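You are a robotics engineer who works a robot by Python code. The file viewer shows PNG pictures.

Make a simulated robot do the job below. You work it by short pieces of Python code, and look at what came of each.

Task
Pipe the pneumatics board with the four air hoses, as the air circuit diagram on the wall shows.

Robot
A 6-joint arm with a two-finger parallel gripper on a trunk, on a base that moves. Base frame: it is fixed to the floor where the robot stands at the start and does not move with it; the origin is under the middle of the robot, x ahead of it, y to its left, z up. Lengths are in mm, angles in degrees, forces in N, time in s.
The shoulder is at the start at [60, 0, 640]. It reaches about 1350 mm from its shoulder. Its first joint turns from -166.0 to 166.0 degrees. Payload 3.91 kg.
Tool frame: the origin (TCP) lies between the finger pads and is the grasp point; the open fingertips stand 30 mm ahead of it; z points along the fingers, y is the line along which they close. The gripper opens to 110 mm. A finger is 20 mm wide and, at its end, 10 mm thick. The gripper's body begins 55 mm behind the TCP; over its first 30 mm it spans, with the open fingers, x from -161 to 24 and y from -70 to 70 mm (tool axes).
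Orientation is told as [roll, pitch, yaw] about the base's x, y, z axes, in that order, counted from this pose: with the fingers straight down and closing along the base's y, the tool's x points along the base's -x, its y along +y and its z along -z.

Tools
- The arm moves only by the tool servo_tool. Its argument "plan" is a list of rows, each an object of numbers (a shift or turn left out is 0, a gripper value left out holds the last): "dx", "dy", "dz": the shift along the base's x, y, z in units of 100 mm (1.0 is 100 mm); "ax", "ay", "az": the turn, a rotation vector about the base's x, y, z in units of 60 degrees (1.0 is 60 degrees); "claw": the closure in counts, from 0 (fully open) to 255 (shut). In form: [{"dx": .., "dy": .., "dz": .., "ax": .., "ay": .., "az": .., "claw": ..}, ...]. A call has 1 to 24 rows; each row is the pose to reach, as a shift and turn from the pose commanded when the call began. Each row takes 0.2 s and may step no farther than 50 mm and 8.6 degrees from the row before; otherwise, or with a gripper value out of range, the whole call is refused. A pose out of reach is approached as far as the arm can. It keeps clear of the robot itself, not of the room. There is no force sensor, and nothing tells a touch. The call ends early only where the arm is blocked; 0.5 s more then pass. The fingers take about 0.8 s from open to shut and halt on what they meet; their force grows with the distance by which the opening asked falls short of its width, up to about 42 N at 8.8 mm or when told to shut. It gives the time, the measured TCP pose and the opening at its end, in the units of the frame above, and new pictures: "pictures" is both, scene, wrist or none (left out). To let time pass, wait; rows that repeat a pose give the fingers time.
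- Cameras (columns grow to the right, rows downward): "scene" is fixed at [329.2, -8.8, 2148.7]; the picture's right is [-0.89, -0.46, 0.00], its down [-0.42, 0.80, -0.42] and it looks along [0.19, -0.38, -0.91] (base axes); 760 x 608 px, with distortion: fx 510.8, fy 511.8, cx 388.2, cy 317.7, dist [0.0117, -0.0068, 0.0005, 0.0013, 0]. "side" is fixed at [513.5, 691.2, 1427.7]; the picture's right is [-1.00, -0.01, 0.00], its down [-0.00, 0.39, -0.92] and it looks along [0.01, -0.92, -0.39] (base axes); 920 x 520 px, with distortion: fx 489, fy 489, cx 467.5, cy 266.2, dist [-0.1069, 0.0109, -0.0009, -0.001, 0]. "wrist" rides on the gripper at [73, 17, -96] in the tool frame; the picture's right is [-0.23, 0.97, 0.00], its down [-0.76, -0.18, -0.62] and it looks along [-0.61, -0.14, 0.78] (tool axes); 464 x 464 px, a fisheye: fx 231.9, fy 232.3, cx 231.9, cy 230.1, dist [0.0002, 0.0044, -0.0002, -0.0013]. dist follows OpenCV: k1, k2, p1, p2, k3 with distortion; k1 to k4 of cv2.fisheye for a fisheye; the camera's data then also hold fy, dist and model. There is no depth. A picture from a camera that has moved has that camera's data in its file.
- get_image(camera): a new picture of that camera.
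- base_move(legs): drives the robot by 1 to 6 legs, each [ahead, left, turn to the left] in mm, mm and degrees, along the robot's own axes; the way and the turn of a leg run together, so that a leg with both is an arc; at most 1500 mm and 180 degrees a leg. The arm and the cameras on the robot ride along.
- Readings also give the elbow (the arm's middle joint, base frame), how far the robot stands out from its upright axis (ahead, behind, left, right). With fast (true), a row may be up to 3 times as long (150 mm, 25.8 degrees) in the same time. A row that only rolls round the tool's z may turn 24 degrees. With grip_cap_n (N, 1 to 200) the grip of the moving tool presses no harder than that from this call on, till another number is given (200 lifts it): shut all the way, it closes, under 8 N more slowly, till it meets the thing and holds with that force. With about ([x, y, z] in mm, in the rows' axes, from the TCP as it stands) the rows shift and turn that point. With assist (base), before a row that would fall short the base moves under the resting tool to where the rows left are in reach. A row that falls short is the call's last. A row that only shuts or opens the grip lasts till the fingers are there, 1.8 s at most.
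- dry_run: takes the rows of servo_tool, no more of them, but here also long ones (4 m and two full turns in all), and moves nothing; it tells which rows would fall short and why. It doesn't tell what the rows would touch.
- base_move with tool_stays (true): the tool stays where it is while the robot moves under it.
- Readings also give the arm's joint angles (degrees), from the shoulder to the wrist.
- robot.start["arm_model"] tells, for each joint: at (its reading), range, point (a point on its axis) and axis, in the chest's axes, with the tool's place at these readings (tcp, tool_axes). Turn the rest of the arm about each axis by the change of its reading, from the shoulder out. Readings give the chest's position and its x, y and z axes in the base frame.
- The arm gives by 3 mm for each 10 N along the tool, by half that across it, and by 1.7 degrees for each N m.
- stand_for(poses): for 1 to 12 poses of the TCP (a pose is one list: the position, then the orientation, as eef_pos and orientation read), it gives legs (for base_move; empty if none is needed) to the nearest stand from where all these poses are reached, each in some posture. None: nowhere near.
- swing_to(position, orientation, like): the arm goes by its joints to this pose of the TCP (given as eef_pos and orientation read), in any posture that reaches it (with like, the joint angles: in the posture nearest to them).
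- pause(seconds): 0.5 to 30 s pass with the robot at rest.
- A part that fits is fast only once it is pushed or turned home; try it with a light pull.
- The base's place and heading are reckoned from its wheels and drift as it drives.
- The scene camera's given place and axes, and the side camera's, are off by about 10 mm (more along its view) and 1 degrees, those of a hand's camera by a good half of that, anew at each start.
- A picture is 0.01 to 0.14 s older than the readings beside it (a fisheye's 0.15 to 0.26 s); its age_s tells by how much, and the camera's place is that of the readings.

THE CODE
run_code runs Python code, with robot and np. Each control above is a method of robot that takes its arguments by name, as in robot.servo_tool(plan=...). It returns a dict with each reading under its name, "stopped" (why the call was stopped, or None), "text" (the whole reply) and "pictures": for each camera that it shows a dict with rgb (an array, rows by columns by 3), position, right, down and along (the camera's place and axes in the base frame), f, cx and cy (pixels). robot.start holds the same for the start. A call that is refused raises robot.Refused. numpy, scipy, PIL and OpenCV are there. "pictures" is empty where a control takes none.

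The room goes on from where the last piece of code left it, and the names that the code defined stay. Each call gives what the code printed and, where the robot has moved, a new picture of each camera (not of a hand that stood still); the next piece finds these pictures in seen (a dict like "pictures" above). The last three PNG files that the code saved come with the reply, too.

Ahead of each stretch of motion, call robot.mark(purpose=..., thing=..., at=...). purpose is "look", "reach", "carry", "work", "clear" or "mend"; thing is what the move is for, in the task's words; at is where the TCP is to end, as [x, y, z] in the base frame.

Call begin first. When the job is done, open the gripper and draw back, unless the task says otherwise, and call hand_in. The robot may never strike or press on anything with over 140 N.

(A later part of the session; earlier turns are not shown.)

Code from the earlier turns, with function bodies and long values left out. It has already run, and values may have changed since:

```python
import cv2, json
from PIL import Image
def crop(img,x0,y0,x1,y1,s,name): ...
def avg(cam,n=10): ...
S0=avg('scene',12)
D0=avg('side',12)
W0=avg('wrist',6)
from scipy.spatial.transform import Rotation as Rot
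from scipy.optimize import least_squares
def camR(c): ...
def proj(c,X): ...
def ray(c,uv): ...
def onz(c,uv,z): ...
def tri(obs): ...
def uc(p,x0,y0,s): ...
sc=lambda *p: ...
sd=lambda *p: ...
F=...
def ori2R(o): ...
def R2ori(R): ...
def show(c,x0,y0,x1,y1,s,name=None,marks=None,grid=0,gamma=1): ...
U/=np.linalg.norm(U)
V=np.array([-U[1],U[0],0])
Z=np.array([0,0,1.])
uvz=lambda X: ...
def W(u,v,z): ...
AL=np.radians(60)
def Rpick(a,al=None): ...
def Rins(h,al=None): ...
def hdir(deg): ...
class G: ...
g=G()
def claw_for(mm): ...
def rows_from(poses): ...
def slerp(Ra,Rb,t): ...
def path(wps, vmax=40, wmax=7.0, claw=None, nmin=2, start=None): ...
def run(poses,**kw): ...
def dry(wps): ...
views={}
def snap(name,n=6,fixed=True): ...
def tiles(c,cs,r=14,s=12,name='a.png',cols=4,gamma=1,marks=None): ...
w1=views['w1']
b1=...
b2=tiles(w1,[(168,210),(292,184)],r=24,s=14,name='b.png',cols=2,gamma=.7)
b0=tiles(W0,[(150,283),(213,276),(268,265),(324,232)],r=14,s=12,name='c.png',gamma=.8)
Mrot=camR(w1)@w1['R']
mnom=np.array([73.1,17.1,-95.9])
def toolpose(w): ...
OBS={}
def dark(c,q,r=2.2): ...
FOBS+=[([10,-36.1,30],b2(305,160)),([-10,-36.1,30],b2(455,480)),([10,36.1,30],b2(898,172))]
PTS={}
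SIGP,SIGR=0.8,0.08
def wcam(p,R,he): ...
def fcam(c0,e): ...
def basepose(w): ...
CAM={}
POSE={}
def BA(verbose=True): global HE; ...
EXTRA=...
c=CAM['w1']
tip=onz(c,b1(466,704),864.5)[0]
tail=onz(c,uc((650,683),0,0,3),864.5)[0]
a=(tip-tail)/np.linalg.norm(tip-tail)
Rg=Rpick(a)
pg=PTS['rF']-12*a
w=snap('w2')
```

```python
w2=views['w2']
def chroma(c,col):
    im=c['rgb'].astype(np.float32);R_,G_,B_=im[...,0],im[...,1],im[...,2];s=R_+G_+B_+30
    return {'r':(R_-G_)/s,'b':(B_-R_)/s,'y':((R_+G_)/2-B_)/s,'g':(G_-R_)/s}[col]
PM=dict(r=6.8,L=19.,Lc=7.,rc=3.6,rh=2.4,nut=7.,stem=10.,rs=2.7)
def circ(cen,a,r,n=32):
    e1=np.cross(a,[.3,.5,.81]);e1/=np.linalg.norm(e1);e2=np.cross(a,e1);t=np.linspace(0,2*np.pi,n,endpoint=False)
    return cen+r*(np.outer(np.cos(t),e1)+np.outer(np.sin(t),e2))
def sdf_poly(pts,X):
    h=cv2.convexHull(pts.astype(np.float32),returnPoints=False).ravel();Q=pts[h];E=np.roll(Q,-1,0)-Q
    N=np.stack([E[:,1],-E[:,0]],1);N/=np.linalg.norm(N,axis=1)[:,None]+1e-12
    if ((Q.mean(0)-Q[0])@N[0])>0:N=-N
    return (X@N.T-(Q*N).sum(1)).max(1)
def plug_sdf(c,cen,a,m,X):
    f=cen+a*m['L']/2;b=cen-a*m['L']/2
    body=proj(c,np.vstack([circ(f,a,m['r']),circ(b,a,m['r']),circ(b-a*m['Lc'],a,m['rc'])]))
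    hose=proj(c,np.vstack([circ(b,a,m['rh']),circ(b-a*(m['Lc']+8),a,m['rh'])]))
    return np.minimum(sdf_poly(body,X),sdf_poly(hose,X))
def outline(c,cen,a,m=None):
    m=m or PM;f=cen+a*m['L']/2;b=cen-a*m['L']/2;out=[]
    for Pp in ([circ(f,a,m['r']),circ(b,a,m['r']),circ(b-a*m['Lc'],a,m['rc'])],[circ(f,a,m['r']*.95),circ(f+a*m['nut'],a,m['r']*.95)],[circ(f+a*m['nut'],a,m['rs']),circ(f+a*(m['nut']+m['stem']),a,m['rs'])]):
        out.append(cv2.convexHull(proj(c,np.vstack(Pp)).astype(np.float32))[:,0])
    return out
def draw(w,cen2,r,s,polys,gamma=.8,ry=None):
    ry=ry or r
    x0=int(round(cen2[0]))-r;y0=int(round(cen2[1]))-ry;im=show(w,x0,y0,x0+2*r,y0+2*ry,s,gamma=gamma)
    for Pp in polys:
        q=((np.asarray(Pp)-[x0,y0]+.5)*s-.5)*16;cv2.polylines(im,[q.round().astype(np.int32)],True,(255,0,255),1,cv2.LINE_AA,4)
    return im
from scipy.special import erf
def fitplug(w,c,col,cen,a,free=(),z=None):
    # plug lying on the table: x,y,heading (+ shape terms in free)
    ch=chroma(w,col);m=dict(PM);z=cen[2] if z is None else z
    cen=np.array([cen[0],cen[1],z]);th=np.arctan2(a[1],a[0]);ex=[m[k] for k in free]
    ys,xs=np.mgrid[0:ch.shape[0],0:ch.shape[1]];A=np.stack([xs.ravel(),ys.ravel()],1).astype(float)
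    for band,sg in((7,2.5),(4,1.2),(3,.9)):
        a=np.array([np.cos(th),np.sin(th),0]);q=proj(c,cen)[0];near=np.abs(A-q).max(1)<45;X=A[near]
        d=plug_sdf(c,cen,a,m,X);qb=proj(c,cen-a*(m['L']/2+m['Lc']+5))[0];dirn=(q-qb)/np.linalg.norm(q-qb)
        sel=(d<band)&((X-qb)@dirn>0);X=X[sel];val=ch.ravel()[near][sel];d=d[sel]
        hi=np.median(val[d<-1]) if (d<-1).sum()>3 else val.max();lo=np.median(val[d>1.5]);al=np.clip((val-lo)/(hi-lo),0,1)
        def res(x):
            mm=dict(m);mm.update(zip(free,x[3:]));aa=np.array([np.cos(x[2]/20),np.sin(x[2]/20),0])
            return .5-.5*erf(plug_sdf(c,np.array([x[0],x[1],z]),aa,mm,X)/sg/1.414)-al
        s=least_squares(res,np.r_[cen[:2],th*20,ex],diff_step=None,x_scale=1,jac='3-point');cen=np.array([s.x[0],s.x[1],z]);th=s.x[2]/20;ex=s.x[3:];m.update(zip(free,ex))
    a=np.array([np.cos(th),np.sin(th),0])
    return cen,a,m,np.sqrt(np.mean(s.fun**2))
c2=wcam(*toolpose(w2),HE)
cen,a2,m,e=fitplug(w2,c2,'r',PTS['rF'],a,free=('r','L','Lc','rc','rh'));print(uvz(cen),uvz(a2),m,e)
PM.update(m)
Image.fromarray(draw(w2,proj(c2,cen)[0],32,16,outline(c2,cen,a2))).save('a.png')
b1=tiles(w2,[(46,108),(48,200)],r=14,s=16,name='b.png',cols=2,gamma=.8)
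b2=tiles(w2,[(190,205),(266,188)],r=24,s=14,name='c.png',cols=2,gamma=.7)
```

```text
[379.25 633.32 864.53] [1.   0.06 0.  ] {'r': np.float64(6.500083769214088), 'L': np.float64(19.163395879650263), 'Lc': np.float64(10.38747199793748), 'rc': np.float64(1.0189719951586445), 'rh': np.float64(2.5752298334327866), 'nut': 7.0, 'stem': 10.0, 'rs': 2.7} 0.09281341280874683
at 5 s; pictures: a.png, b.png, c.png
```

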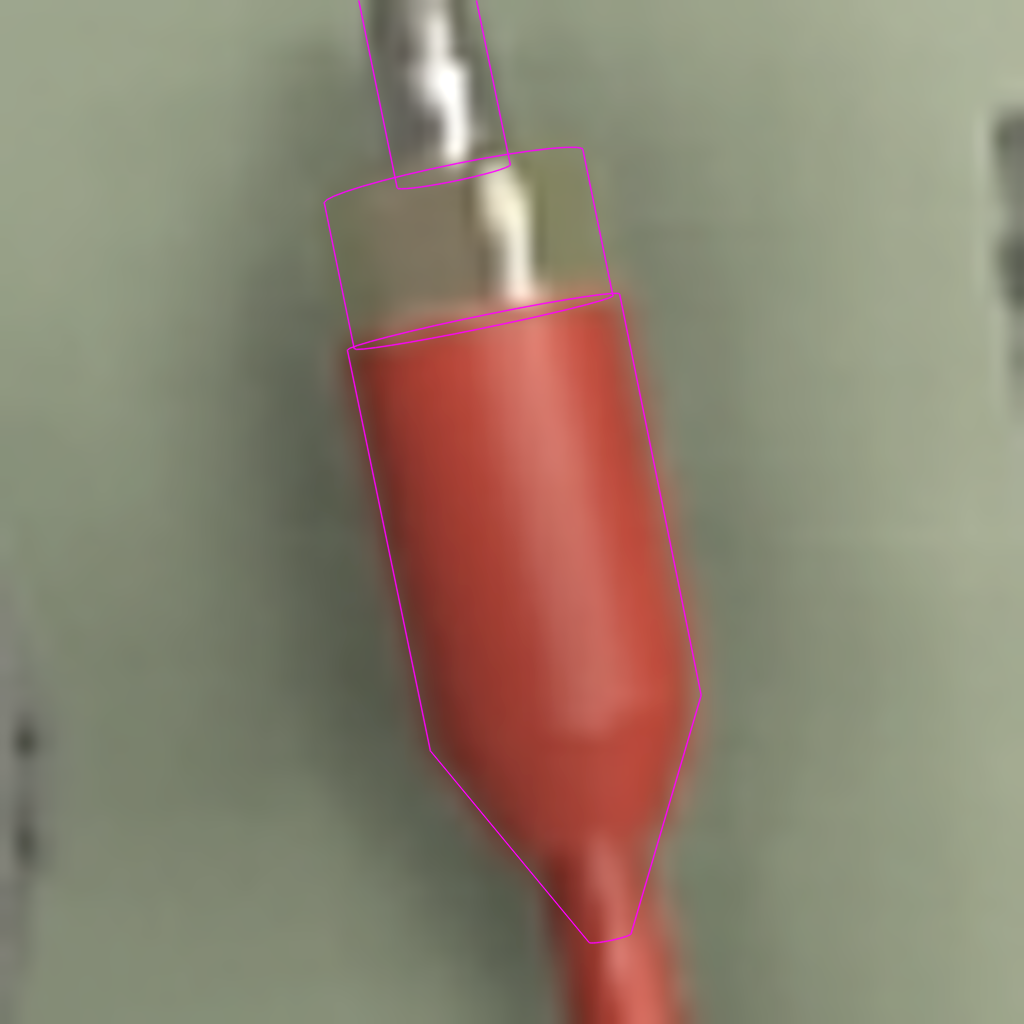

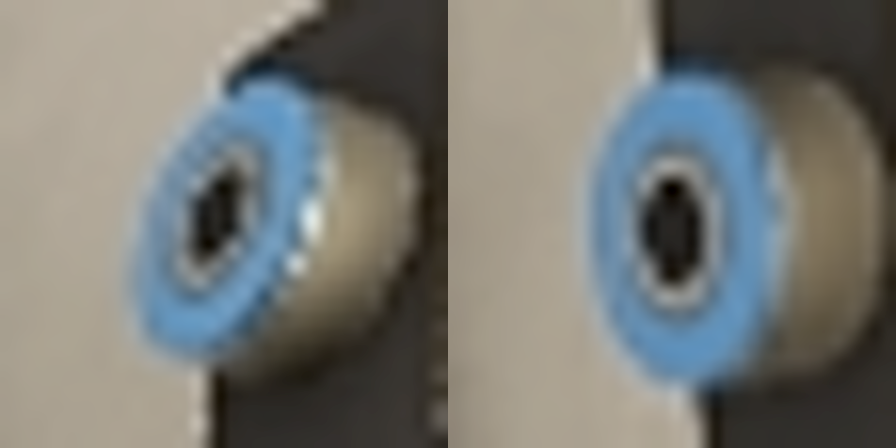

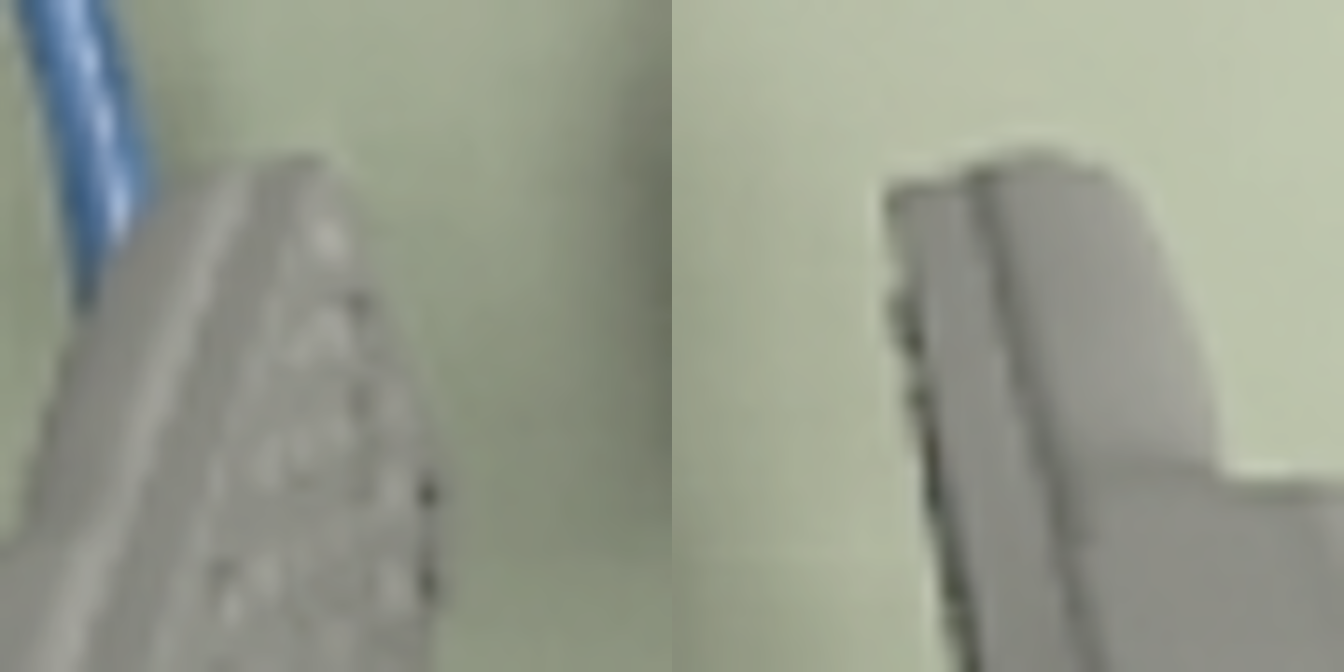

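```python
PM.update(r=6.7,L=19.3,Lc=7.2,rc=3.0,rh=2.6)
SIGC,SIGCR=0.5,0.08
def rv(R): return Rot.from_matrix(R).as_rotvec(degrees=True)
def rm(v): return Rot.from_rotvec(v,degrees=True).as_matrix()
def BA(verbose=True,show_pts=None):
    global HE,BIAS,FING
    vs=sorted({v for v,_ in OBS if v not in ('S','D')},key=list(views).index); ns=sorted({n for _,n in OBS})
    base={v:toolpose(views[v]) for v in vs}
    o0=27
    def cams(x):
        C={'S':fcam(S0,x[6:12]),'D':fcam(D0,x[12:18])};Pz={}
        for i,v in enumerate(vs):
            e=x[o0+6*i:o0+6+6*i];p,R=base[v];Pz[v]=(p+e[:3],rm(e[3:])@R);C[v]=wcam(*Pz[v],x[:6])
        return C,Pz
    o=o0+6*len(vs);x0=np.zeros(o+3*len(ns));x0[:6]=HE;C,_=cams(x0)
    for i,n in enumerate(ns):
        x0[o+3*i:o+3*i+3]=PTS[n] if n in PTS else tri([(C[v],q[0]) for (v,m),q in OBS.items() if m==n])[0]
    byv={v:[(ns.index(n),q[0],q[1]) for (vv,n),q in OBS.items() if vv==v] for v in vs+['S','D']}
    byv={v:(np.array([t[0] for t in L]),np.array([t[1] for t in L]),np.array([t[2] for t in L])) for v,L in byv.items()}
    FP=np.array([f[0] for f in FOBS],float);FU=np.array([f[1] for f in FOBS])
    def fq(x):
        FQ=FP.copy();FQ[:,0]*=1+x[18]/10;FQ[:,2]+=x[19];FQ[:,1]+=np.sign(FQ[:,1])*x[20];return FQ
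    def res(x):
        C,Pz=cams(x);X=x[o:].reshape(-1,3);r=[]
        for v,(ii,uv,sg) in byv.items(): r.append(((proj(C[v],X[ii])-uv)/sg[:,None]).ravel())
        r.append(((proj(wcam(np.zeros(3),np.eye(3),x[:6]),fq(x))-FU)/.4).ravel())
        r+=[x[:3]/5,x[3:6]/.6,x[6:9]/10,x[9:12]/1,x[12:15]/10,x[15:18]/1,x[18:21]/[1,.4,.25]]
        Db=rm(x[24:27])
        for i,v in enumerate(vs):
            w=views[v];p,R=Pz[v];e=x[o0+6*i:o0+6+6*i]
            r+=[e[:3]/SIGP,e[3:]/SIGR,(p-w['p'])/SIGP,rv(R@w['R'].T)/SIGR]
            if not w.get('contact'): r+=[(p-w['pc']-x[21:24])/SIGC,rv(R@(w['Rc']@Db).T)/SIGCR]
        D={n:X[i] for i,n in enumerate(ns)}
        for f in EXTRA: r.append(np.atleast_1d(f(D)))
        return np.concatenate(r)
    s=least_squares(res,x0,loss='soft_l1',f_scale=2,x_scale='jac');x=s.x
    C,Pz=cams(x);CAM.update(C);POSE.update(Pz);HE=x[:6].copy();BIAS=x[21:27].copy();FING=x[18:21].copy()
    cov=np.linalg.inv(s.jac.T@s.jac);sd_=np.sqrt(np.diag(cov))
    for i,n in enumerate(ns): PTS[n]=x[o+3*i:o+3*i+3].copy()
    print('cost',round(s.cost,1),'n',len(s.fun)-len(x),'HE',HE,'+-',sd_[:6],'fing',x[18:21],'bias',uvz(BIAS[:3]),BIAS[3:]);print('S',x[6:12],'D',x[12:18])
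    if verbose:
        for i,v in enumerate(vs): print(v,'true-cmd',uvz(Pz[v][0]-views[v]['pc']),rv(views[v]['Rc'].T@Pz[v][1]),'eef-cmd',uvz(views[v]['p']-views[v]['pc']),'cam-cmd',uvz(base[v][0]-views[v]['pc']))
    for i,n in enumerate(ns):
        if show_pts is None or n in show_pts: print(n,uvz(PTS[n]),'+-',sd_[o+3*i:o+3*i+3])
    for (v,n),q in OBS.items():
        e=proj(C[v],PTS[n])[0]-q[0]
        if np.linalg.norm(e)>2.5*q[1]: print('big',v,n,e)
    if verbose: print('finger res',(proj(wcam(np.zeros(3),np.eye(3),HE),fq(x))-FU).ravel())
OBS['w2','tout']=(dark(w2,b1(215,218),4),.25);OBS['w2','tin']=(dark(w2,b1(673,232),4.5),.25)
FOBS+=[([10,-19.95,30],b2(325,155)),([10,19.95,30],b2(886,187))]
CAM['w2']=c2
PA={k:(U if k[1]=='F' else -U) for k in ['rF','bF','gF','yF','rN','bN','gN','yN']};PA['rF']=a2
def obsplug(v,k,sig,z=None,setA=False,nm=None):
    w={'S':S0,'D':D0}.get(v) or views[v];nm=nm or k
    cen,a,m,e=fitplug(w,CAM[v],k[0],PTS[nm],PA[nm],z=z)
    q=proj(CAM[v],cen)[0];print(v,nm,uvz(cen),'head',round(np.degrees(np.arctan2(a@V,a@U)),1),'e',round(e,3),q-OBS[v,nm][0] if (v,nm) in OBS else '')
    OBS[v,nm]=(q,sig)
    if setA: PA[nm]=a
    return cen,a
for k in PA: obsplug('S',k,.35,setA=(k!='rF'))
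for v,k in [('w0','rF'),('w0','bF'),('w0','gF'),('w1','rF'),('w1','bF'),('w2','rF'),('w2','bF')]: obsplug(v,k,.3,setA=(v=='w2'))
for k in PA: OBS['D',k]=(OBS['D',k][0],1.0)
BA()
```

```text
S rF [380.69 631.46 864.53] head 2.8 e 0.073 [ 0.15 -0.59]
S bF [501.89 679.96 864.6 ] head -0.6 e 0.073 [-0.71  0.38]
S gF [279.89 528.74 864.57] head -0.8 e 0.083 [ 0.05 -0.87]
S yF [180.24 578.73 864.62] head 3.9 e 0.136 [-0.09 -0.31]
S rN [ -6.26 609.81 864.42] head -176.9 e 0.082 [-0.36  0.44]
S bN [ 36.34 680.02 864.49] head -179.6 e 0.066 [-0.43 -0.21]
S gN [-106.4   528.81  864.42] head -179.8 e 0.087 [-1.02  0.08]
S yN [-306.47  544.89  864.75] head -175.6 e 0.145 [-0.37 -1.29]
w0 rF [381.23 630.95 864.53] head 3.1 e 0.09 [-0.08  0.02]
w0 bF [503.1  679.25 864.6 ] head -0.2 e 0.065 [-0.11 -0.1 ]
w0 gF [278.72 528.25 864.57] head 0.9 e 0.113 [ 0.45 -0.08]
w1 rF [380.21 631.28 864.53] head 2.8 e 0.085 [-0.03  1.18]
w1 bF [501.89 680.   864.6 ] head -0.1 e 0.083 [0.02 1.9 ]
w2 rF [379.32 633.32 864.53] head 3.5 e 0.1 
w2 bF [495.32 680.58 864.6 ] head 0.4 e 0.075 
cost 56.0 n 115 HE [-5.23  4.73  3.12 -0.51  0.75  0.58] +- [0.52 0.39 0.83 0.11 0.13 0.13] fing [-0.39  0.03  0.75] bias [-0.42 -0.6   1.47] [-0.11 -0.08 -0.07]
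S [ 1.07 20.63  8.23 -1.03  0.38  0.23] D [ 0.02 28.65 -8.12 -0.31 -0.08 -0.25]
w0 true-cmd [ 0.02 -0.34  0.61] [-0.06  0.02 -0.07] eef-cmd [0. 0. 0.] cam-cmd [2.2  1.39 0.32]
w1 true-cmd [-1.42 -0.41  1.2 ] [-0.11 -0.14 -0.03] eef-cmd [-1.37 -1.21  1.9 ] cam-cmd [-1.29 -1.27  1.9 ]
w2 true-cmd [-0.01 -1.17  3.72] [-0.17 -0.11 -0.1 ] eef-cmd [-0.49 -0.54  3.8 ] cam-cmd [-1.22 -1.97  3.16]
A [352.2  903.82 921.14] +- [1.77 0.97 1.56]
B [506.42 904.86 921.17] +- [1.76 1.45 1.57]
C [619.58 791.55 911.27] +- [1.5  2.49 2.32]
bF [504.77 685.92 857.12] +- [0.76 1.14 1.48]
bN [ 26.69 685.4  857.64] +- [1.84 1.85 1.62]
gF [275.98 530.81 857.73] +- [1.09 0.92 1.59]
gN [-119.51  530.3   857.66] +- [2.12 2.38 1.63]
gauge [ 60.53 885.35 903.33] +- [2.42 2.32 2.84]
knob [624.25 896.09 889.27] +- [2.17 3.74 3.53]
rF [380.6  635.37 857.6 ] +- [0.6  0.57 1.48]
rN [-17.07 613.43 857.64] +- [1.87 1.98 1.62]
scr1 [ -3.09 730.74 862.97] +- [2.02 2.19 1.67]
scr2 [678.98 731.36 863.  ] +- [1.21 1.98 1.66]
scr3 [679.28 940.84 863.04] +- [2.15 2.76 1.68]
sup [ 60.68 806.8  913.9 ] +- [2.02 1.85 2.48]
tin [410.44 787.63 899.74] +- [1.19 0.79 1.38]
tout [501.5  788.39 899.68] +- [1.13 1.19 1.38]
v1 [234.96 796.81 907.45] +- [1.6  1.49 1.95]
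v2 [291.44 796.76 907.44] +- [1.54 1.48 1.96]
v4 [178.55 797.16 907.47] +- [1.69 1.55 1.96]
yF [173.97 581.76 857.62] +- [1.46 1.49 1.63]
yN [-323.78  546.56  857.69] +- [2.69 3.29 1.64]
finger res [ 0.13 -0.45 -0.1   0.17  0.19  0.29 -0.12 -0.62  0.03 -0.21 -0.02  1.12  0.03  0.42  0.31 -0.47 -0.33  0.22]
at 5 s; pictures: none, as the robot has not moved
```

```python
for (v,n),q in OBS.items():
    if v[0]=='w': print(v,n,q[0],proj(CAM[v],PTS[n])[0]-q[0])
for he in [np.zeros(6),np.array([-5.46,3.09,4.87,-.31,.21,.41]),HE]:
    print('HE',he)
    C={v:wcam(*toolpose(views[v]),he) for v in ['w0','w1','w2']}
    for n in ['tin','tout','bF','rF','scr2']:
        for pr in [('w0','w1'),('w1','w2')]:
            if all((v,n) in OBS for v in pr):
                X,e=tri([(C[v],OBS[v,n][0]) for v in pr]);print('  ',n,pr,uvz(X),e)
FP=np.array([f[0] for f in FOBS],float);FU=np.array([f[1] for f in FOBS])
def res(x):
    FQ=FP.copy();FQ[:,0]*=1+x[6]/10
    return np.r_[((proj(wcam(np.zeros(3),np.eye(3),x[:6]),FQ)-FU)/.4).ravel(),x[:3]/5,x[3:6]/.6,x[6]/1]
s=least_squares(res,np.zeros(7));print(s.x,s.fun*.4,np.sqrt(np.diag(np.linalg.inv(s.jac.T@s.jac))))
```

```text
w1 C [83.83 90.26] [0.02 0.06]
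w1 tout [ 93.79 158.61] [0.17 0.13]
w1 tin [103.78 218.43] [ 0.07 -0.12]
w1 B [ 39.13 177.74] [ 0.07 -0.03]
w1 A [ 56.9  267.82] [-0.05 -0.  ]
w1 scr2 [128.46  58.88] [-0.15  0.26]
w0 scr2 [149.29 282.54] [-0.21  0.05]
w1 scr3 [ 47.96 105.62] [0.38 0.26]
w1 bF [164.56 139.86] [-0.11  0.62]
w1 rF [212.92 215.56] [-0.48 -0.08]
w0 bF [215.85 275.69] [ 0.14 -0.16]
w0 rF [270.96 264.48] [-0.01 -0.18]
w0 gF [327.5  231.72] [-0.   -0.09]
w2 tout [ 45.07 107.01] [-0.13 -0.15]
w2 tin [ 47.61 199.93] [-0.03  0.01]
w2 rF [227.29 202.06] [0.12 0.13]
w2 bF [154.84  79.67] [-0.04 -0.48]
HE [0. 0. 0. 0. 0. 0.]
   tin ('w1', 'w2') [411.49 789.12 901.99] [array([-0.03,  0.26]), array([ 0.08, -0.43])]
   tout ('w1', 'w2') [504.23 791.91 898.16] [array([-0.29,  0.41]), array([ 0.5 , -0.61])]
   bF ('w0', 'w1') [505.48 683.51 865.37] [array([ 0.47, -0.25]), array([-0.51, -0.67])]
   bF ('w1', 'w2') [508.73 688.96 851.79] [array([-0.62,  0.2 ]), array([ 1.02, -0.25])]
   rF ('w0', 'w1') [381.56 634.37 867.02] [array([ 0.51, -0.09]), array([-0.42, -0.75])]
   rF ('w1', 'w2') [379.29 639.85 840.66] [array([-0.2 , -0.26]), array([0.31, 0.46])]
   scr2 ('w0', 'w1') [677.35 727.21 868.67] [array([ 0.36, -0.34]), array([-0.48, -0.5 ])]
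HE [-5.46  3.09  4.87 -0.31  0.21  0.41]
   tin ('w1', 'w2') [409.71 788.28 894.5 ] [array([-0.05,  0.39]), array([ 0.12, -0.64])]
   tout ('w1', 'w2') [502.98 791.36 891.56] [array([-0.3 ,  0.42]), array([ 0.51, -0.63])]
   bF ('w0', 'w1') [502.66 680.26 863.82] [array([ 0.26, -0.14]), array([-0.28, -0.36])]
   bF ('w1', 'w2') [508.59 688.11 844.24] [array([-0.5 ,  0.16]), array([ 0.82, -0.2 ])]
   rF ('w0', 'w1') [380.76 631.08 864.81] [array([ 0.28, -0.05]), array([-0.23, -0.41])]
   rF ('w1', 'w2') [378.7  637.25 835.74] [array([-0.05, -0.07]), array([0.09, 0.13])]
   scr2 ('w0', 'w1') [672.01 724.38 868.04] [array([ 0.18, -0.18]), array([-0.25, -0.25])]
HE [-5.23  4.73  3.12 -0.51  0.75  0.58]
   tin ('w1', 'w2') [410.42 792.13 894.62] [array([-0.06,  0.47]), array([ 0.14, -0.76])]
   tout ('w1', 'w2') [504.75 794.26 893.24] [array([-0.22,  0.31]), array([ 0.37, -0.45])]
   bF ('w0', 'w1') [506.23 684.44 859.42] [array([ 0.25, -0.13]), array([-0.27, -0.35])]
   bF ('w1', 'w2') [510.6  690.01 844.78] [array([-0.15,  0.05]), array([ 0.24, -0.06])]
   rF ('w0', 'w1') [382.03 633.91 860.23] [array([ 0.56, -0.1 ]), array([-0.45, -0.81])]
   rF ('w1', 'w2') [379.75 636.3  847.01] [array([0.19, 0.25]), array([-0.3 , -0.45])]
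   scr2 ('w0', 'w1') [678.65 729.21 865.36] [array([ 0., -0.]), array([-0.01, -0.01])]
[-4.18  3.6   6.13  0.41  0.28  0.37 -0.5 ] [-0.3  -0.34 -0.33  0.14  0.47  0.23 -0.07 -0.85  0.14 -0.25  0.2   0.96 -0.14  0.43  0.94 -0.62 -0.94  0.31 -0.33  0.29  0.49  0.27  0.19  0.25 -0.2 ] [1.16 0.94 0.7  0.52 0.37 0.15 0.11]
at 5 s; pictures: none, as the robot has not moved
```

```python
wn=avg('wrist',6)
print(wn['position'],w2['position'],seen['wrist']['position'],wn['age_s'],w2['age_s'],seen['wrist']['age_s'])
for nm,w in [('w2',w2),('new',wn),('seen',seen['wrist'])]:
    print(nm,dark(w,OBS['w2','tout'][0],4),dark(w,OBS['w2','tin'][0],4.5))
print([dark({'rgb':im},OBS['w2','tin'][0],4.5) for im in wn['ims']])
print(g.last['text'])
```

```text
[ 469.1 -550.4 1043.8] [ 469.1 -550.4 1043.8] [ 469.1 -550.4 1043.8] 0.256 0.256 0.256
w2 [ 45.07 107.01] [ 47.61 199.93]
new [ 45.07 107.01] [ 47.61 199.94]
seen [ 45.06 107.01] [ 47.61 199.94]
[array([ 47.62, 199.94]), array([ 47.61, 199.93]), array([ 47.61, 199.94]), array([ 47.61, 199.93]), array([ 47.61, 199.93]), array([ 47.62, 199.93])]
clock: 5.4
eef_pos: [490.2, -540.5, 924.8]
orientation: [0.3, 29.8, 75.6]
opening: 39.9
joint angles: [44.2, 4.8, 0.0, 102.8, -29.9, 60.2, -107.3]
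elbow: [132.7, -67.7, 1227.9]
joints allow a turn about the tool's z of: [280.0, -60.0]
robot x, y, heading: [0.6, 1.2, 0.1]
stands out: [588.0, 305.0, 305.0, 570.0]
chest position: [61.9, -0.9, 639.1]
chest axes: [[1.0, 0.0, -0.0027], [0.0, 1.0, 0.0018], [0.0027, -0.0018, 1.0]]
at 5 s; pictures: none, as the robot has not moved
```

```python
g.last=robot.pause(seconds=0.5);print(g.last['text'])
w=snap('w2b')
print(dark(w,OBS['w2','tout'][0],4),dark(w,OBS['w2','tin'][0],4.5),w['age_s'],uvz(w['p']-g.p))
Image.fromarray(np.hstack([show(w2,20,40,300,300,2.5),show(w,20,40,300,300,2.5)])).save('a.png')
```

```text
clock: 5.9
eef_pos: [490.2, -540.6, 924.5]
orientation: [0.3, 29.7, 75.6]
opening: 39.9
joint angles: [44.2, 4.8, 0.0, 102.8, -29.8, 60.1, -107.5]
elbow: [132.7, -67.7, 1227.9]
robot x, y, heading: [0.6, 1.2, 0.1]
stands out: [588.0, 305.0, 305.0, 570.0]
chest position: [61.9, -0.8, 639.1]
chest axes: [[1.0, 0.0, -0.0027], [0.0, 1.0, 0.0018], [0.0027, -0.0018, 1.0]]
w2b cam in tool [ 72.84  17.66 -94.55] cam in cmd tool [ 74.76  17.62 -97.48] rot [-0.26 -0.   -0.07]
[ 47.09 112.95] [ 43.39 197.78] 0.23 [-0.39 -0.51  3.5 ]
at 6 s; pictures: scene, wrist, side, a.png
```

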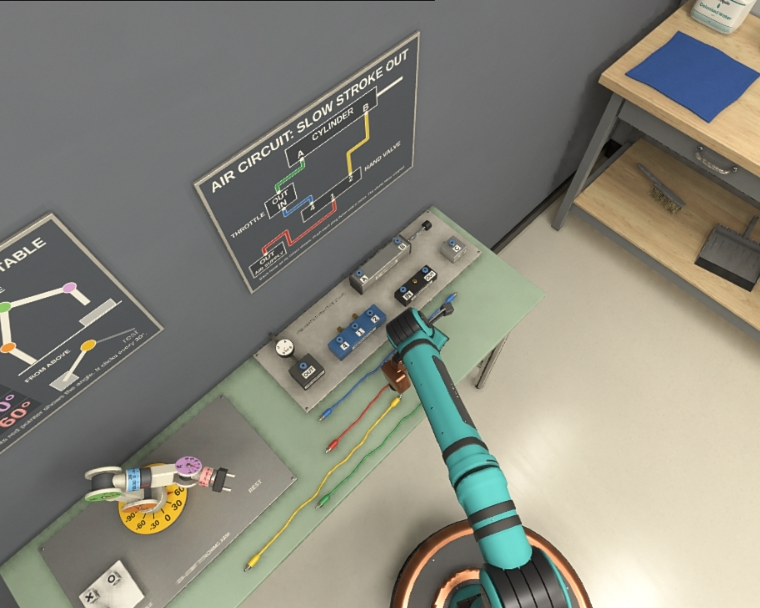

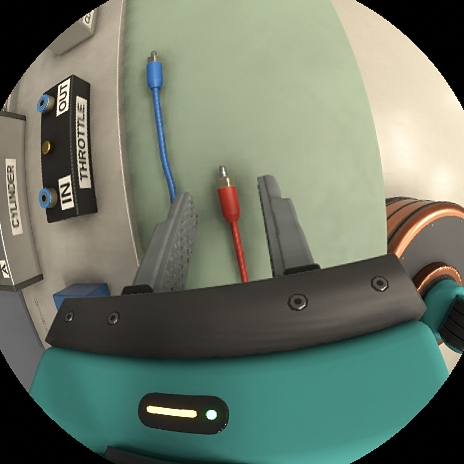

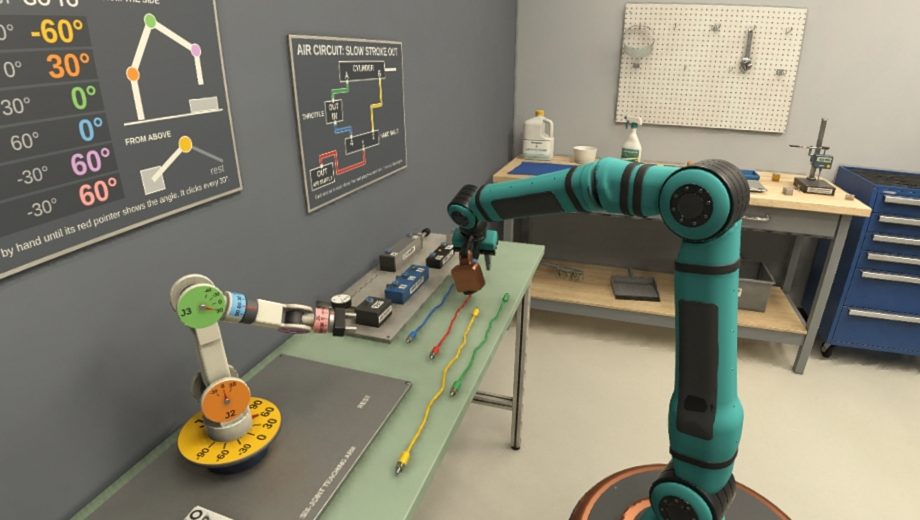

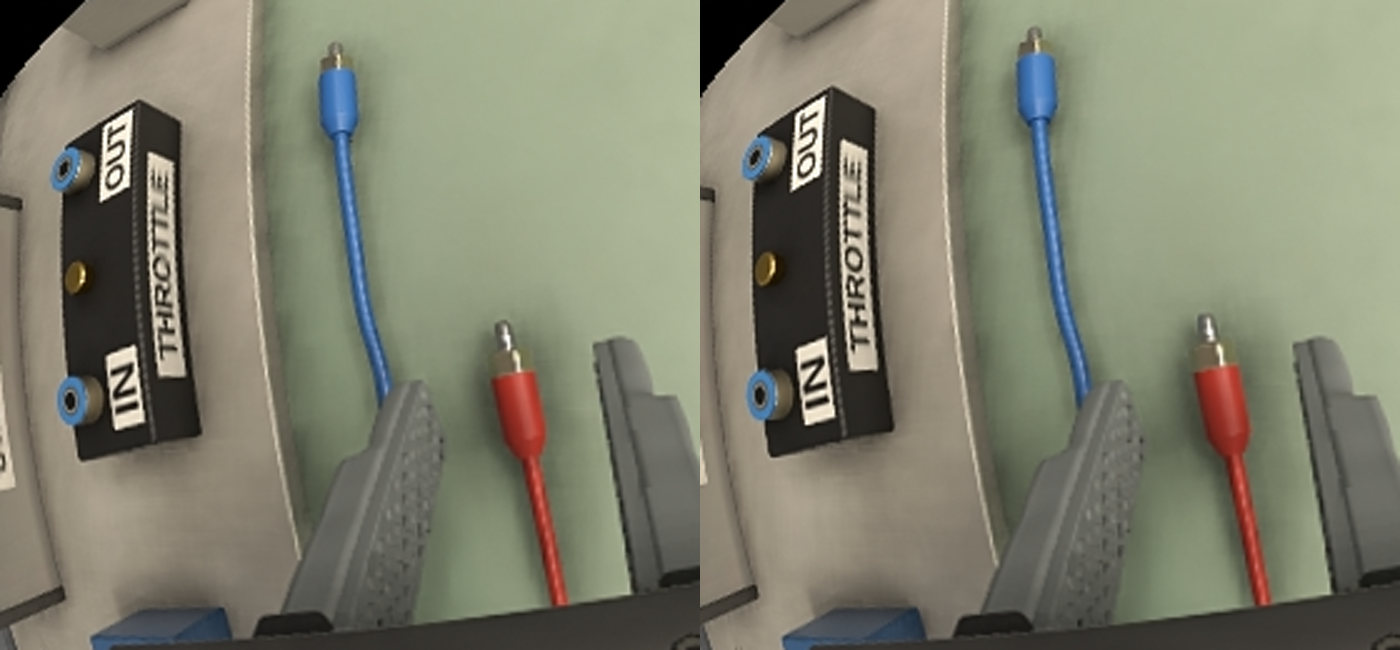

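```python
import inspect
def BA(verbose=True,show_pts=None):
    global HE,BIAS,FING
    vs=sorted({v for v,_ in OBS if v not in ('S','D')},key=list(views).index); ns=sorted({n for _,n in OBS})
    base={v:toolpose(views[v]) for v in vs}
    o0=27;nv=len(vs)
    o=o0+6*nv;x0=np.zeros(o+3*len(ns));x0[:6]=HE
    BP=np.array([base[v][0] for v in vs]);BR=Rot.from_matrix(np.array([base[v][1] for v in vs]))
    EP=np.array([views[v]['p'] for v in vs]);ER=Rot.from_matrix(np.array([views[v]['R'] for v in vs]))
    CP=np.array([views[v]['pc'] for v in vs]);CR=Rot.from_matrix(np.array([views[v]['Rc'] for v in vs]))
    LO=np.array([views[v].get('loose',1.) for v in vs])[:,None];CO=np.array([20. if views[v].get('contact') else 1. for v in vs])[:,None]
    def cams(x):
        C={'S':fcam(S0,x[6:12]),'D':fcam(D0,x[12:18])};e=x[o0:o].reshape(-1,6)
        Pp=BP+e[:,:3];RR=Rot.from_rotvec(e[:,3:],degrees=True)*BR;Rm=RR.as_matrix();Mc=rm(x[3:6])@Mrot
        for i,v in enumerate(vs):
            Rc=Mc@Rm[i].T;c=dict(position=Pp[i]+Rm[i]@(mnom+x[:3]),right=Rc[0],down=Rc[1],along=Rc[2],**{k:W0[k] for k in('f','fy','cx','cy','dist','model')});C[v]=c
        return C,Pp,RR
    C,_,_=cams(x0)
    for i,n in enumerate(ns):
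        x0[o+3*i:o+3*i+3]=PTS[n] if n in PTS else tri([(C[v],q[0]) for (v,m),q in OBS.items() if m==n])[0]
    byv={v:[(ns.index(n),q[0],q[1]) for (vv,n),q in OBS.items() if vv==v] for v in vs+['S','D']}
    byv={v:(np.array([t[0] for t in L]),np.array([t[1] for t in L]),np.array([t[2] for t in L])) for v,L in byv.items()}
    FP=np.array([f[0] for f in FOBS],float);FU=np.array([f[1] for f in FOBS])
    def fq(x):
        FQ=FP.copy();FQ[:,0]*=1+x[18]/10;FQ[:,2]+=x[19];FQ[:,1]+=np.sign(FQ[:,1])*x[20];return FQ
    def res(x):
        C,Pp,RR=cams(x);X=x[o:].reshape(-1,3);r=[];e=x[o0:o].reshape(-1,6)
        for v,(ii,uv,sg) in byv.items(): r.append(((proj(C[v],X[ii])-uv)/sg[:,None]).ravel())
        r.append(((proj(wcam(np.zeros(3),np.eye(3),x[:6]),fq(x))-FU)/.4).ravel())
        r+=[x[:3]/5,x[3:6]/.6,x[6:9]/10,x[9:12]/1,x[12:15]/10,x[15:18]/1,x[18:21]/[1,.6,.7]]
        r+=[(e[:,:3]/SIGP/LO).ravel(),(e[:,3:]/SIGR/LO).ravel(),((Pp-EP)/SIGE/LO).ravel(),((RR*ER.inv()).as_rotvec(degrees=True)/SIGR/LO).ravel()]
        r+=[((Pp-CP-x[21:24])/SIGC/LO/CO).ravel(),((RR*(CR*Rot.from_rotvec(x[24:27],degrees=True)).inv()).as_rotvec(degrees=True)/SIGCR/LO/CO).ravel()]
        D={n:X[i] for i,n in enumerate(ns)}
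        for f in EXTRA: r.append(np.atleast_1d(f(D)))
        return np.concatenate(r)
    s=least_squares(res,x0,loss='soft_l1',f_scale=2,x_scale='jac',max_nfev=30);x=s.x
    C,Pp,RR=cams(x);CAM.update(C);Pz={v:(Pp[i],RR[i].as_matrix()) for i,v in enumerate(vs)};POSE.update(Pz);HE=x[:6].copy();BIAS=x[21:27].copy();FING=x[18:21].copy()
    cov=np.linalg.inv(s.jac.T@s.jac);sd_=np.sqrt(np.diag(cov))
    for i,n in enumerate(ns): PTS[n]=x[o+3*i:o+3*i+3].copy()
    print('cost',round(s.cost,1),'n',len(s.fun)-len(x),'HE',HE,'+-',sd_[:6],'fing',x[18:21],'bias',uvz(BIAS[:3]),BIAS[3:]);print('S',x[6:12],'D',x[12:18])
    if verbose:
        for i,v in enumerate(vs): print(v,'true-cmd',uvz(Pz[v][0]-views[v]['pc']),rv(views[v]['Rc'].T@Pz[v][1]),'eef-cmd',uvz(views[v]['p']-views[v]['pc']),'cam-cmd',uvz(base[v][0]-views[v]['pc']))
    for i,n in enumerate(ns):
        if show_pts is None or n in show_pts: print(n,uvz(PTS[n]),'+-',sd_[o+3*i:o+3*i+3])
    for (v,n),q in OBS.items():
        e=proj(C[v],PTS[n])[0]-q[0]
        if np.linalg.norm(e)>2.5*q[1]: print('big',v,n,e)
    if verbose: print('finger res',(proj(wcam(np.zeros(3),np.eye(3),HE),fq(x))-FU).ravel())
SIGP,SIGE,SIGR,SIGC,SIGCR=1.0,0.7,0.1,1.0,0.15
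w2b=views['w2b'];views['w1']['loose']=3;views['w2']['loose']=15
CAM['w2b']=wcam(*toolpose(w2b),HE)
OBS['w2b','tout']=(dark(w2b,(41.5,103),4),.25);OBS['w2b','tin']=(dark(w2b,(43.4,197.8),4.5),.25);print(OBS['w2b','tout'])
obsplug('w2b','rF',.3);obsplug('w2b','bF',.3)
BA()
```

```text
(array([ 41.46, 102.49]), 0.25)
w2b rF [382.2 634.5 857.6] head 3.3 e 0.131 
w2b bF [510.09 686.28 857.12] head -0.1 e 0.157 
cost 22.6 n 135 HE [-4.14  4.41  2.93 -0.17  0.55  0.4 ] +- [0.55 0.46 0.95 0.13 0.16 0.13] fing [-0.38 -0.06  0.94] bias [ 0.13 -0.15  1.62] [-0.09 -0.12 -0.1 ]
S [ 1.19  4.45  0.39 -0.72  0.51  0.06] D [ 0.81 11.54 -6.26 -0.23 -0.25 -0.25]
w0 true-cmd [0.51 0.36 0.41] [-0.04 -0.   -0.07] eef-cmd [0. 0. 0.] cam-cmd [2.2  1.39 0.32]
w1 true-cmd [ 0.26 -0.05  2.17] [-0.12 -0.06  0.04] eef-cmd [-1.37 -1.21  1.9 ] cam-cmd [-1.29 -1.27  1.9 ]
w2 true-cmd [ 0.59 -2.49  9.34] [-0.56  0.3  -0.06] eef-cmd [-0.49 -0.54  3.8 ] cam-cmd [-1.22 -1.97  3.16]
w2b true-cmd [-0.27 -0.67  2.69] [-0.13 -0.25 -0.14] eef-cmd [-0.39 -0.51  3.5 ] cam-cmd [ 0.13 -0.81  2.23]
A [354.88 898.13 926.65] +- [1.72 1.09 1.67]
B [506.23 897.96 926.65] +- [1.68 1.45 1.67]
C [616.53 786.07 917.01] +- [1.48 2.42 2.35]
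bF [504.19 682.55 864.81] +- [0.75 1.07 1.46]
bN [ 33.08 683.3  864.99] +- [1.9  1.78 1.62]
gF [278.27 529.64 865.1 ] +- [1.1  0.97 1.59]
gN [-111.51  530.6   865.02] +- [2.21 2.26 1.63]
gauge [ 67.11 880.83 909.44] +- [2.37 2.28 2.85]
knob [621.43 888.73 895.98] +- [2.11 3.6  3.51]
rF [381.48 633.46 864.97] +- [0.64 0.64 1.48]
rN [-10.21 612.4  864.99] +- [1.95 1.9  1.62]
scr1 [  4.14 728.53 869.08] +- [2.06 2.11 1.73]
scr2 [675.29 727.17 869.1 ] +- [1.25 1.87 1.72]
scr3 [675.42 932.43 869.12] +- [2.07 2.55 1.74]
sup [ 67.22 803.29 919.92] +- [2.02 1.81 2.5 ]
tin [411.48 782.35 907.65] +- [1.2  0.85 1.42]
tout [500.49 782.38 907.6 ] +- [1.12 1.2  1.42]
v1 [238.94 792.71 913.63] +- [1.58 1.49 1.99]
v2 [294.55 792.43 913.62] +- [1.51 1.48 2.  ]
v4 [183.37 793.27 913.65] +- [1.68 1.54 2.  ]
yF [178.17 580.57 864.98] +- [1.49 1.47 1.63]
yN [-313.49  547.21  865.07] +- [2.82 3.07 1.63]
finger res [ 0.1  -0.3  -0.07  0.17  0.12  0.14 -0.24 -0.95 -0.05 -0.1  -0.06  1.07  0.12  0.29  0.16 -0.38 -0.11  0.11]
at 6 s; pictures: none, as the robot has not moved
```

```python
def settle(name,n=6,fixed=True):
    g.last=robot.pause(seconds=0.5); w=snap(name,n,fixed)
    pt,Rt=toolpose(w); w['pt']=(w['p']*.65+pt*.35); w['Rt']=slerp(w['R'],Rt,.5)
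    CAM[name]=wcam(w['pt'],w['Rt'],HE); POSE[name]=(w['pt'],w['Rt'])
    print('  eef',uvz(w['p']),'eef-cmd',uvz(w['p']-g.p),'cam-cmd',uvz(pt-g.p),'open',w['open'])
    return w
cen,a,m,e=fitplug(w2b,CAM['w2b'],'r',PTS['rF'],PA['rF']);print(uvz(cen),uvz(a),e)
ZP=865.0;RP=6.8
Rg=Rpick(a);pg=cen-11.5*a;pg[2]=ZP-RP+0.8+31
off=POSE['w2b'][0]-g.p;print(uvz(off))
ps=path([(pg-off,Rg)],vmax=14);ps.append((ps[-1][0],ps[-1][1],255))
run(ps)
w=settle('w3')
show(w,0,0,464,330,3,'a.png');show(w,180,130,290,270,9,'b.png',gamma=.8);
```

```text
[381.48 633.51 864.97] [1.   0.05 0.  ] 0.10096647925252968
[-0.27 -0.67  2.69]
t 7.8 uvz [369.   633.28 891.7 ] meas-cmd [-1.26 -0.28  4.39] [ 0.19 -0.05  0.1 ] open 12.3 j [44.1, 6.0, 0.0, 105.1, -30.9, 57.0, -105.3]  
w3 cam in tool [ 72.97  16.64 -95.  ] cam in cmd tool [ 74.41  16.83 -99.17] rot [ 0.01  0.1  -0.07]
  eef [369.   633.28 891.7 ] eef-cmd [-1.26 -0.28  4.39] cam-cmd [-1.06 -0.02  3.53] open 12.3
at 8 s; pictures: scene, wrist, side, a.png, b.png
```

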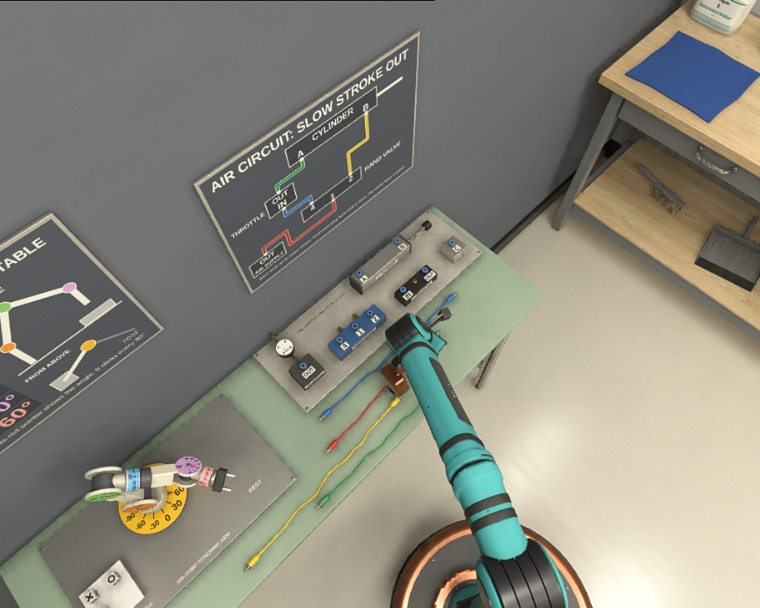

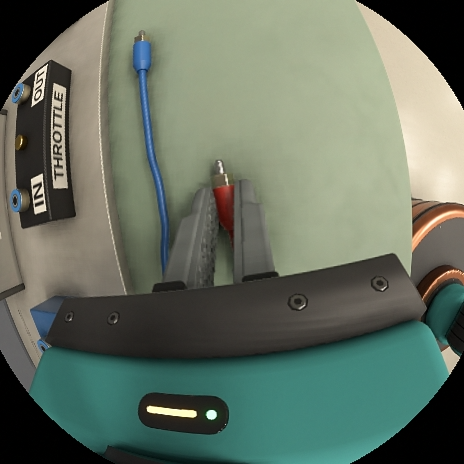

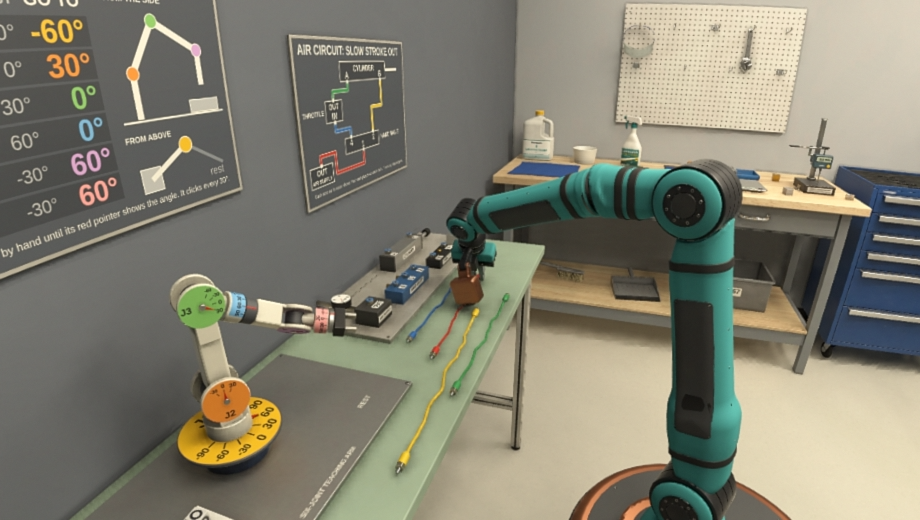

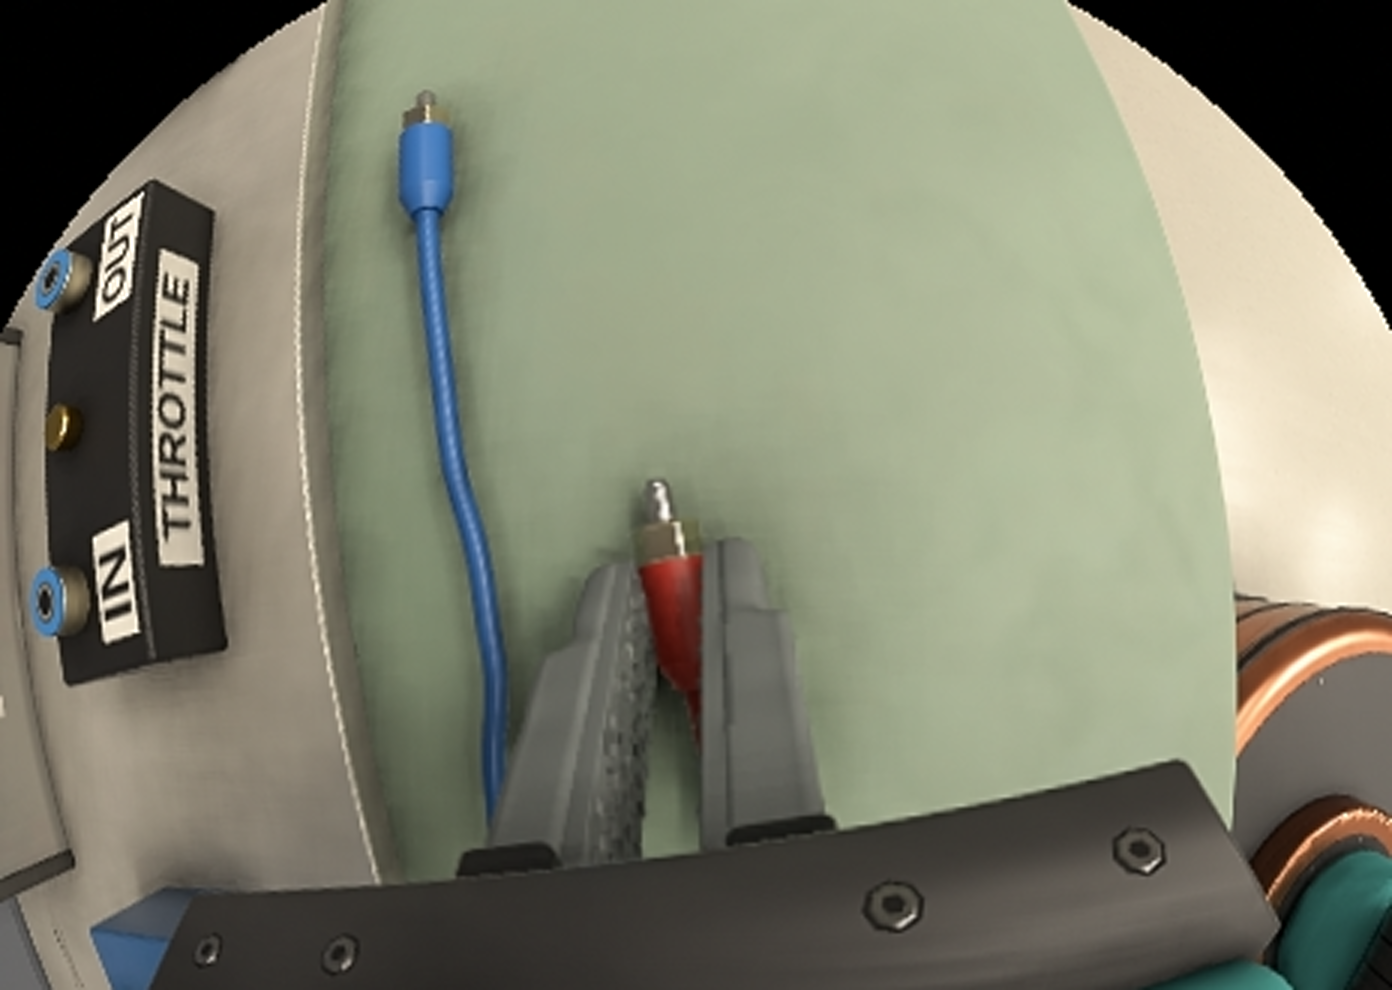

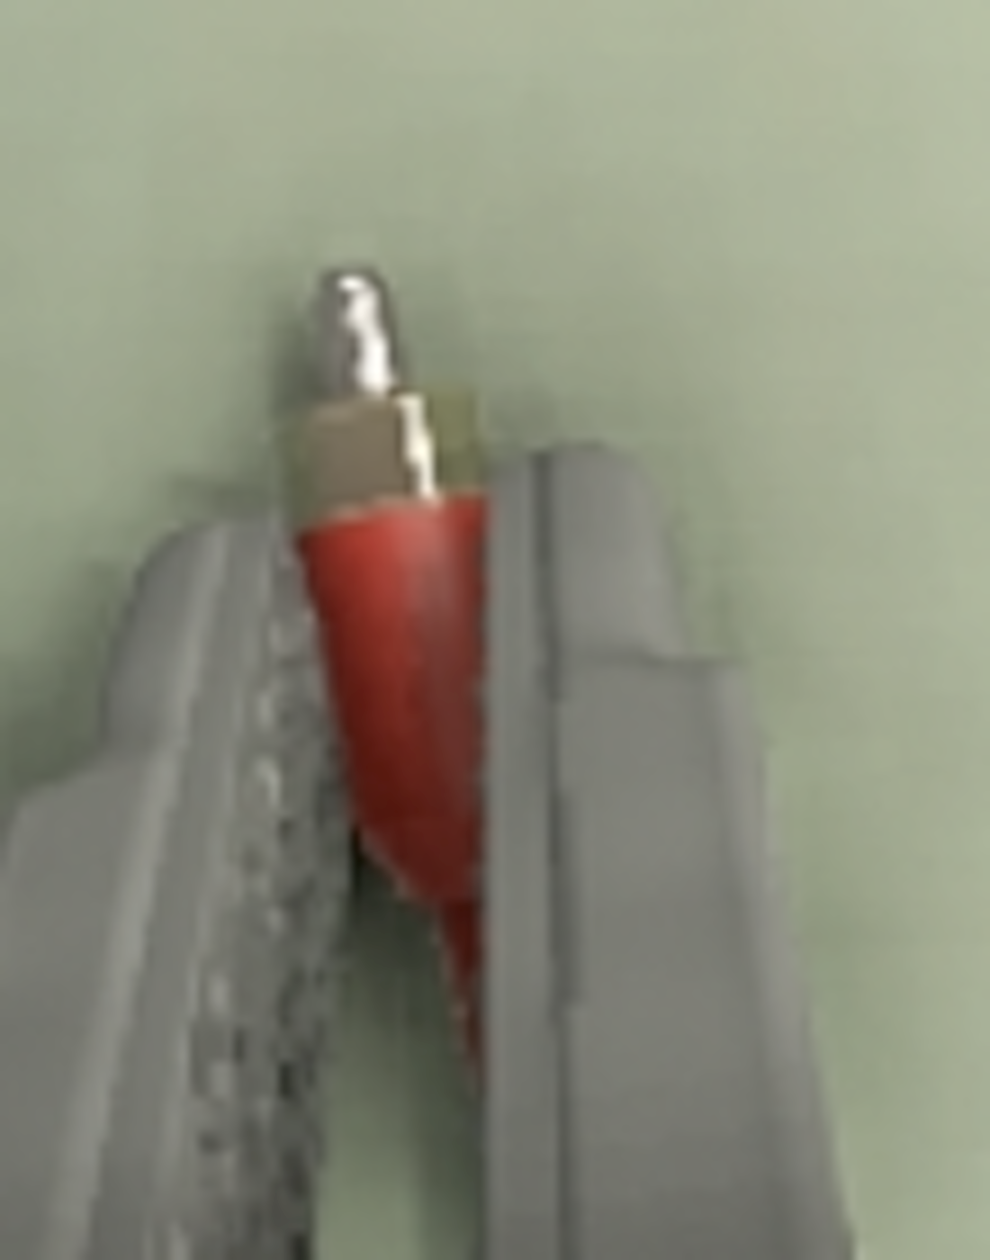

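```python
w3=views['w3'];w3['contact']=True
OBS['w3','tout']=(dark(w3,(16.7,92.3),4),.3);OBS['w3','tin']=(dark(w3,(14.6,200.3),4.5),.25);print(OBS['w3','tout'],OBS['w3','tin'])
obsplug('w3','bF',.3)
BA(show_pts=['rF','bF','tin','tout','v1'])
pT,RT=POSE['w3']
ct=RT.T@(PTS['rF']-pT);at=np.array([np.sin(AL),0,np.cos(AL)]);nt=np.array([np.cos(AL),0,-np.sin(AL)])
print('centre in tool',ct,'along',ct@at,'up',ct@nt)
ct[1]=0
CT=wcam(np.zeros(3),np.eye(3),HE)
Image.fromarray(draw(w3,(224,190),36,14,outline(CT,ct,at))).save('a.png')
```

```text
(array([16.27, 92.36]), 0.3) (array([ 14.49, 200.34]), 0.25)
w3 bF [504.37 683.07 864.81] head -0.0 e 0.113 
cost 24.6 n 153 HE [-4.04  4.31  2.99 -0.12  0.51  0.39] +- [0.54 0.44 0.94 0.12 0.15 0.13] fing [-0.38 -0.05  0.93] bias [-0.06 -0.13  1.88] [-0.08 -0.12 -0.1 ]
S [ 1.21  3.6  -0.31 -0.7   0.52  0.06] D [ 0.69 10.69 -6.34 -0.23 -0.25 -0.26]
w0 true-cmd [0.43 0.39 0.45] [-0.04 -0.01 -0.08] eef-cmd [0. 0. 0.] cam-cmd [2.2  1.39 0.32]
w1 true-cmd [0.02 0.03 2.45] [-0.1  -0.05  0.04] eef-cmd [-1.37 -1.21  1.9 ] cam-cmd [-1.29 -1.27  1.9 ]
w2 true-cmd [ 0.3  -2.52  9.87] [-0.53  0.29 -0.06] eef-cmd [-0.49 -0.54  3.8 ] cam-cmd [-1.22 -1.97  3.16]
w2b true-cmd [-0.55 -0.65  3.14] [-0.11 -0.24 -0.14] eef-cmd [-0.39 -0.51  3.5 ] cam-cmd [ 0.13 -0.81  2.23]
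w3 true-cmd [-0.83 -0.26  3.6 ] [-0.01 -0.23 -0.12] eef-cmd [-1.26 -0.28  4.39] cam-cmd [-1.06 -0.02  3.53]
bF [503.76 682.47 865.3 ] +- [0.6  0.98 1.32]
rF [381.16 633.46 865.45] +- [0.53 0.55 1.36]
tin [411.09 781.99 908.38] +- [1.05 0.74 1.26]
tout [499.86 781.96 908.31] +- [0.97 1.07 1.25]
v1 [238.79 792.44 914.13] +- [1.49 1.45 1.93]
finger res [ 0.08 -0.3  -0.08  0.17  0.12  0.15 -0.25 -0.96 -0.05 -0.1  -0.06  1.07  0.13  0.29  0.17 -0.38 -0.1   0.11]
centre in tool [-2.48  0.47 27.92] along 11.813108825443495 up -25.41768636817093
at 8 s; pictures: a.png
```

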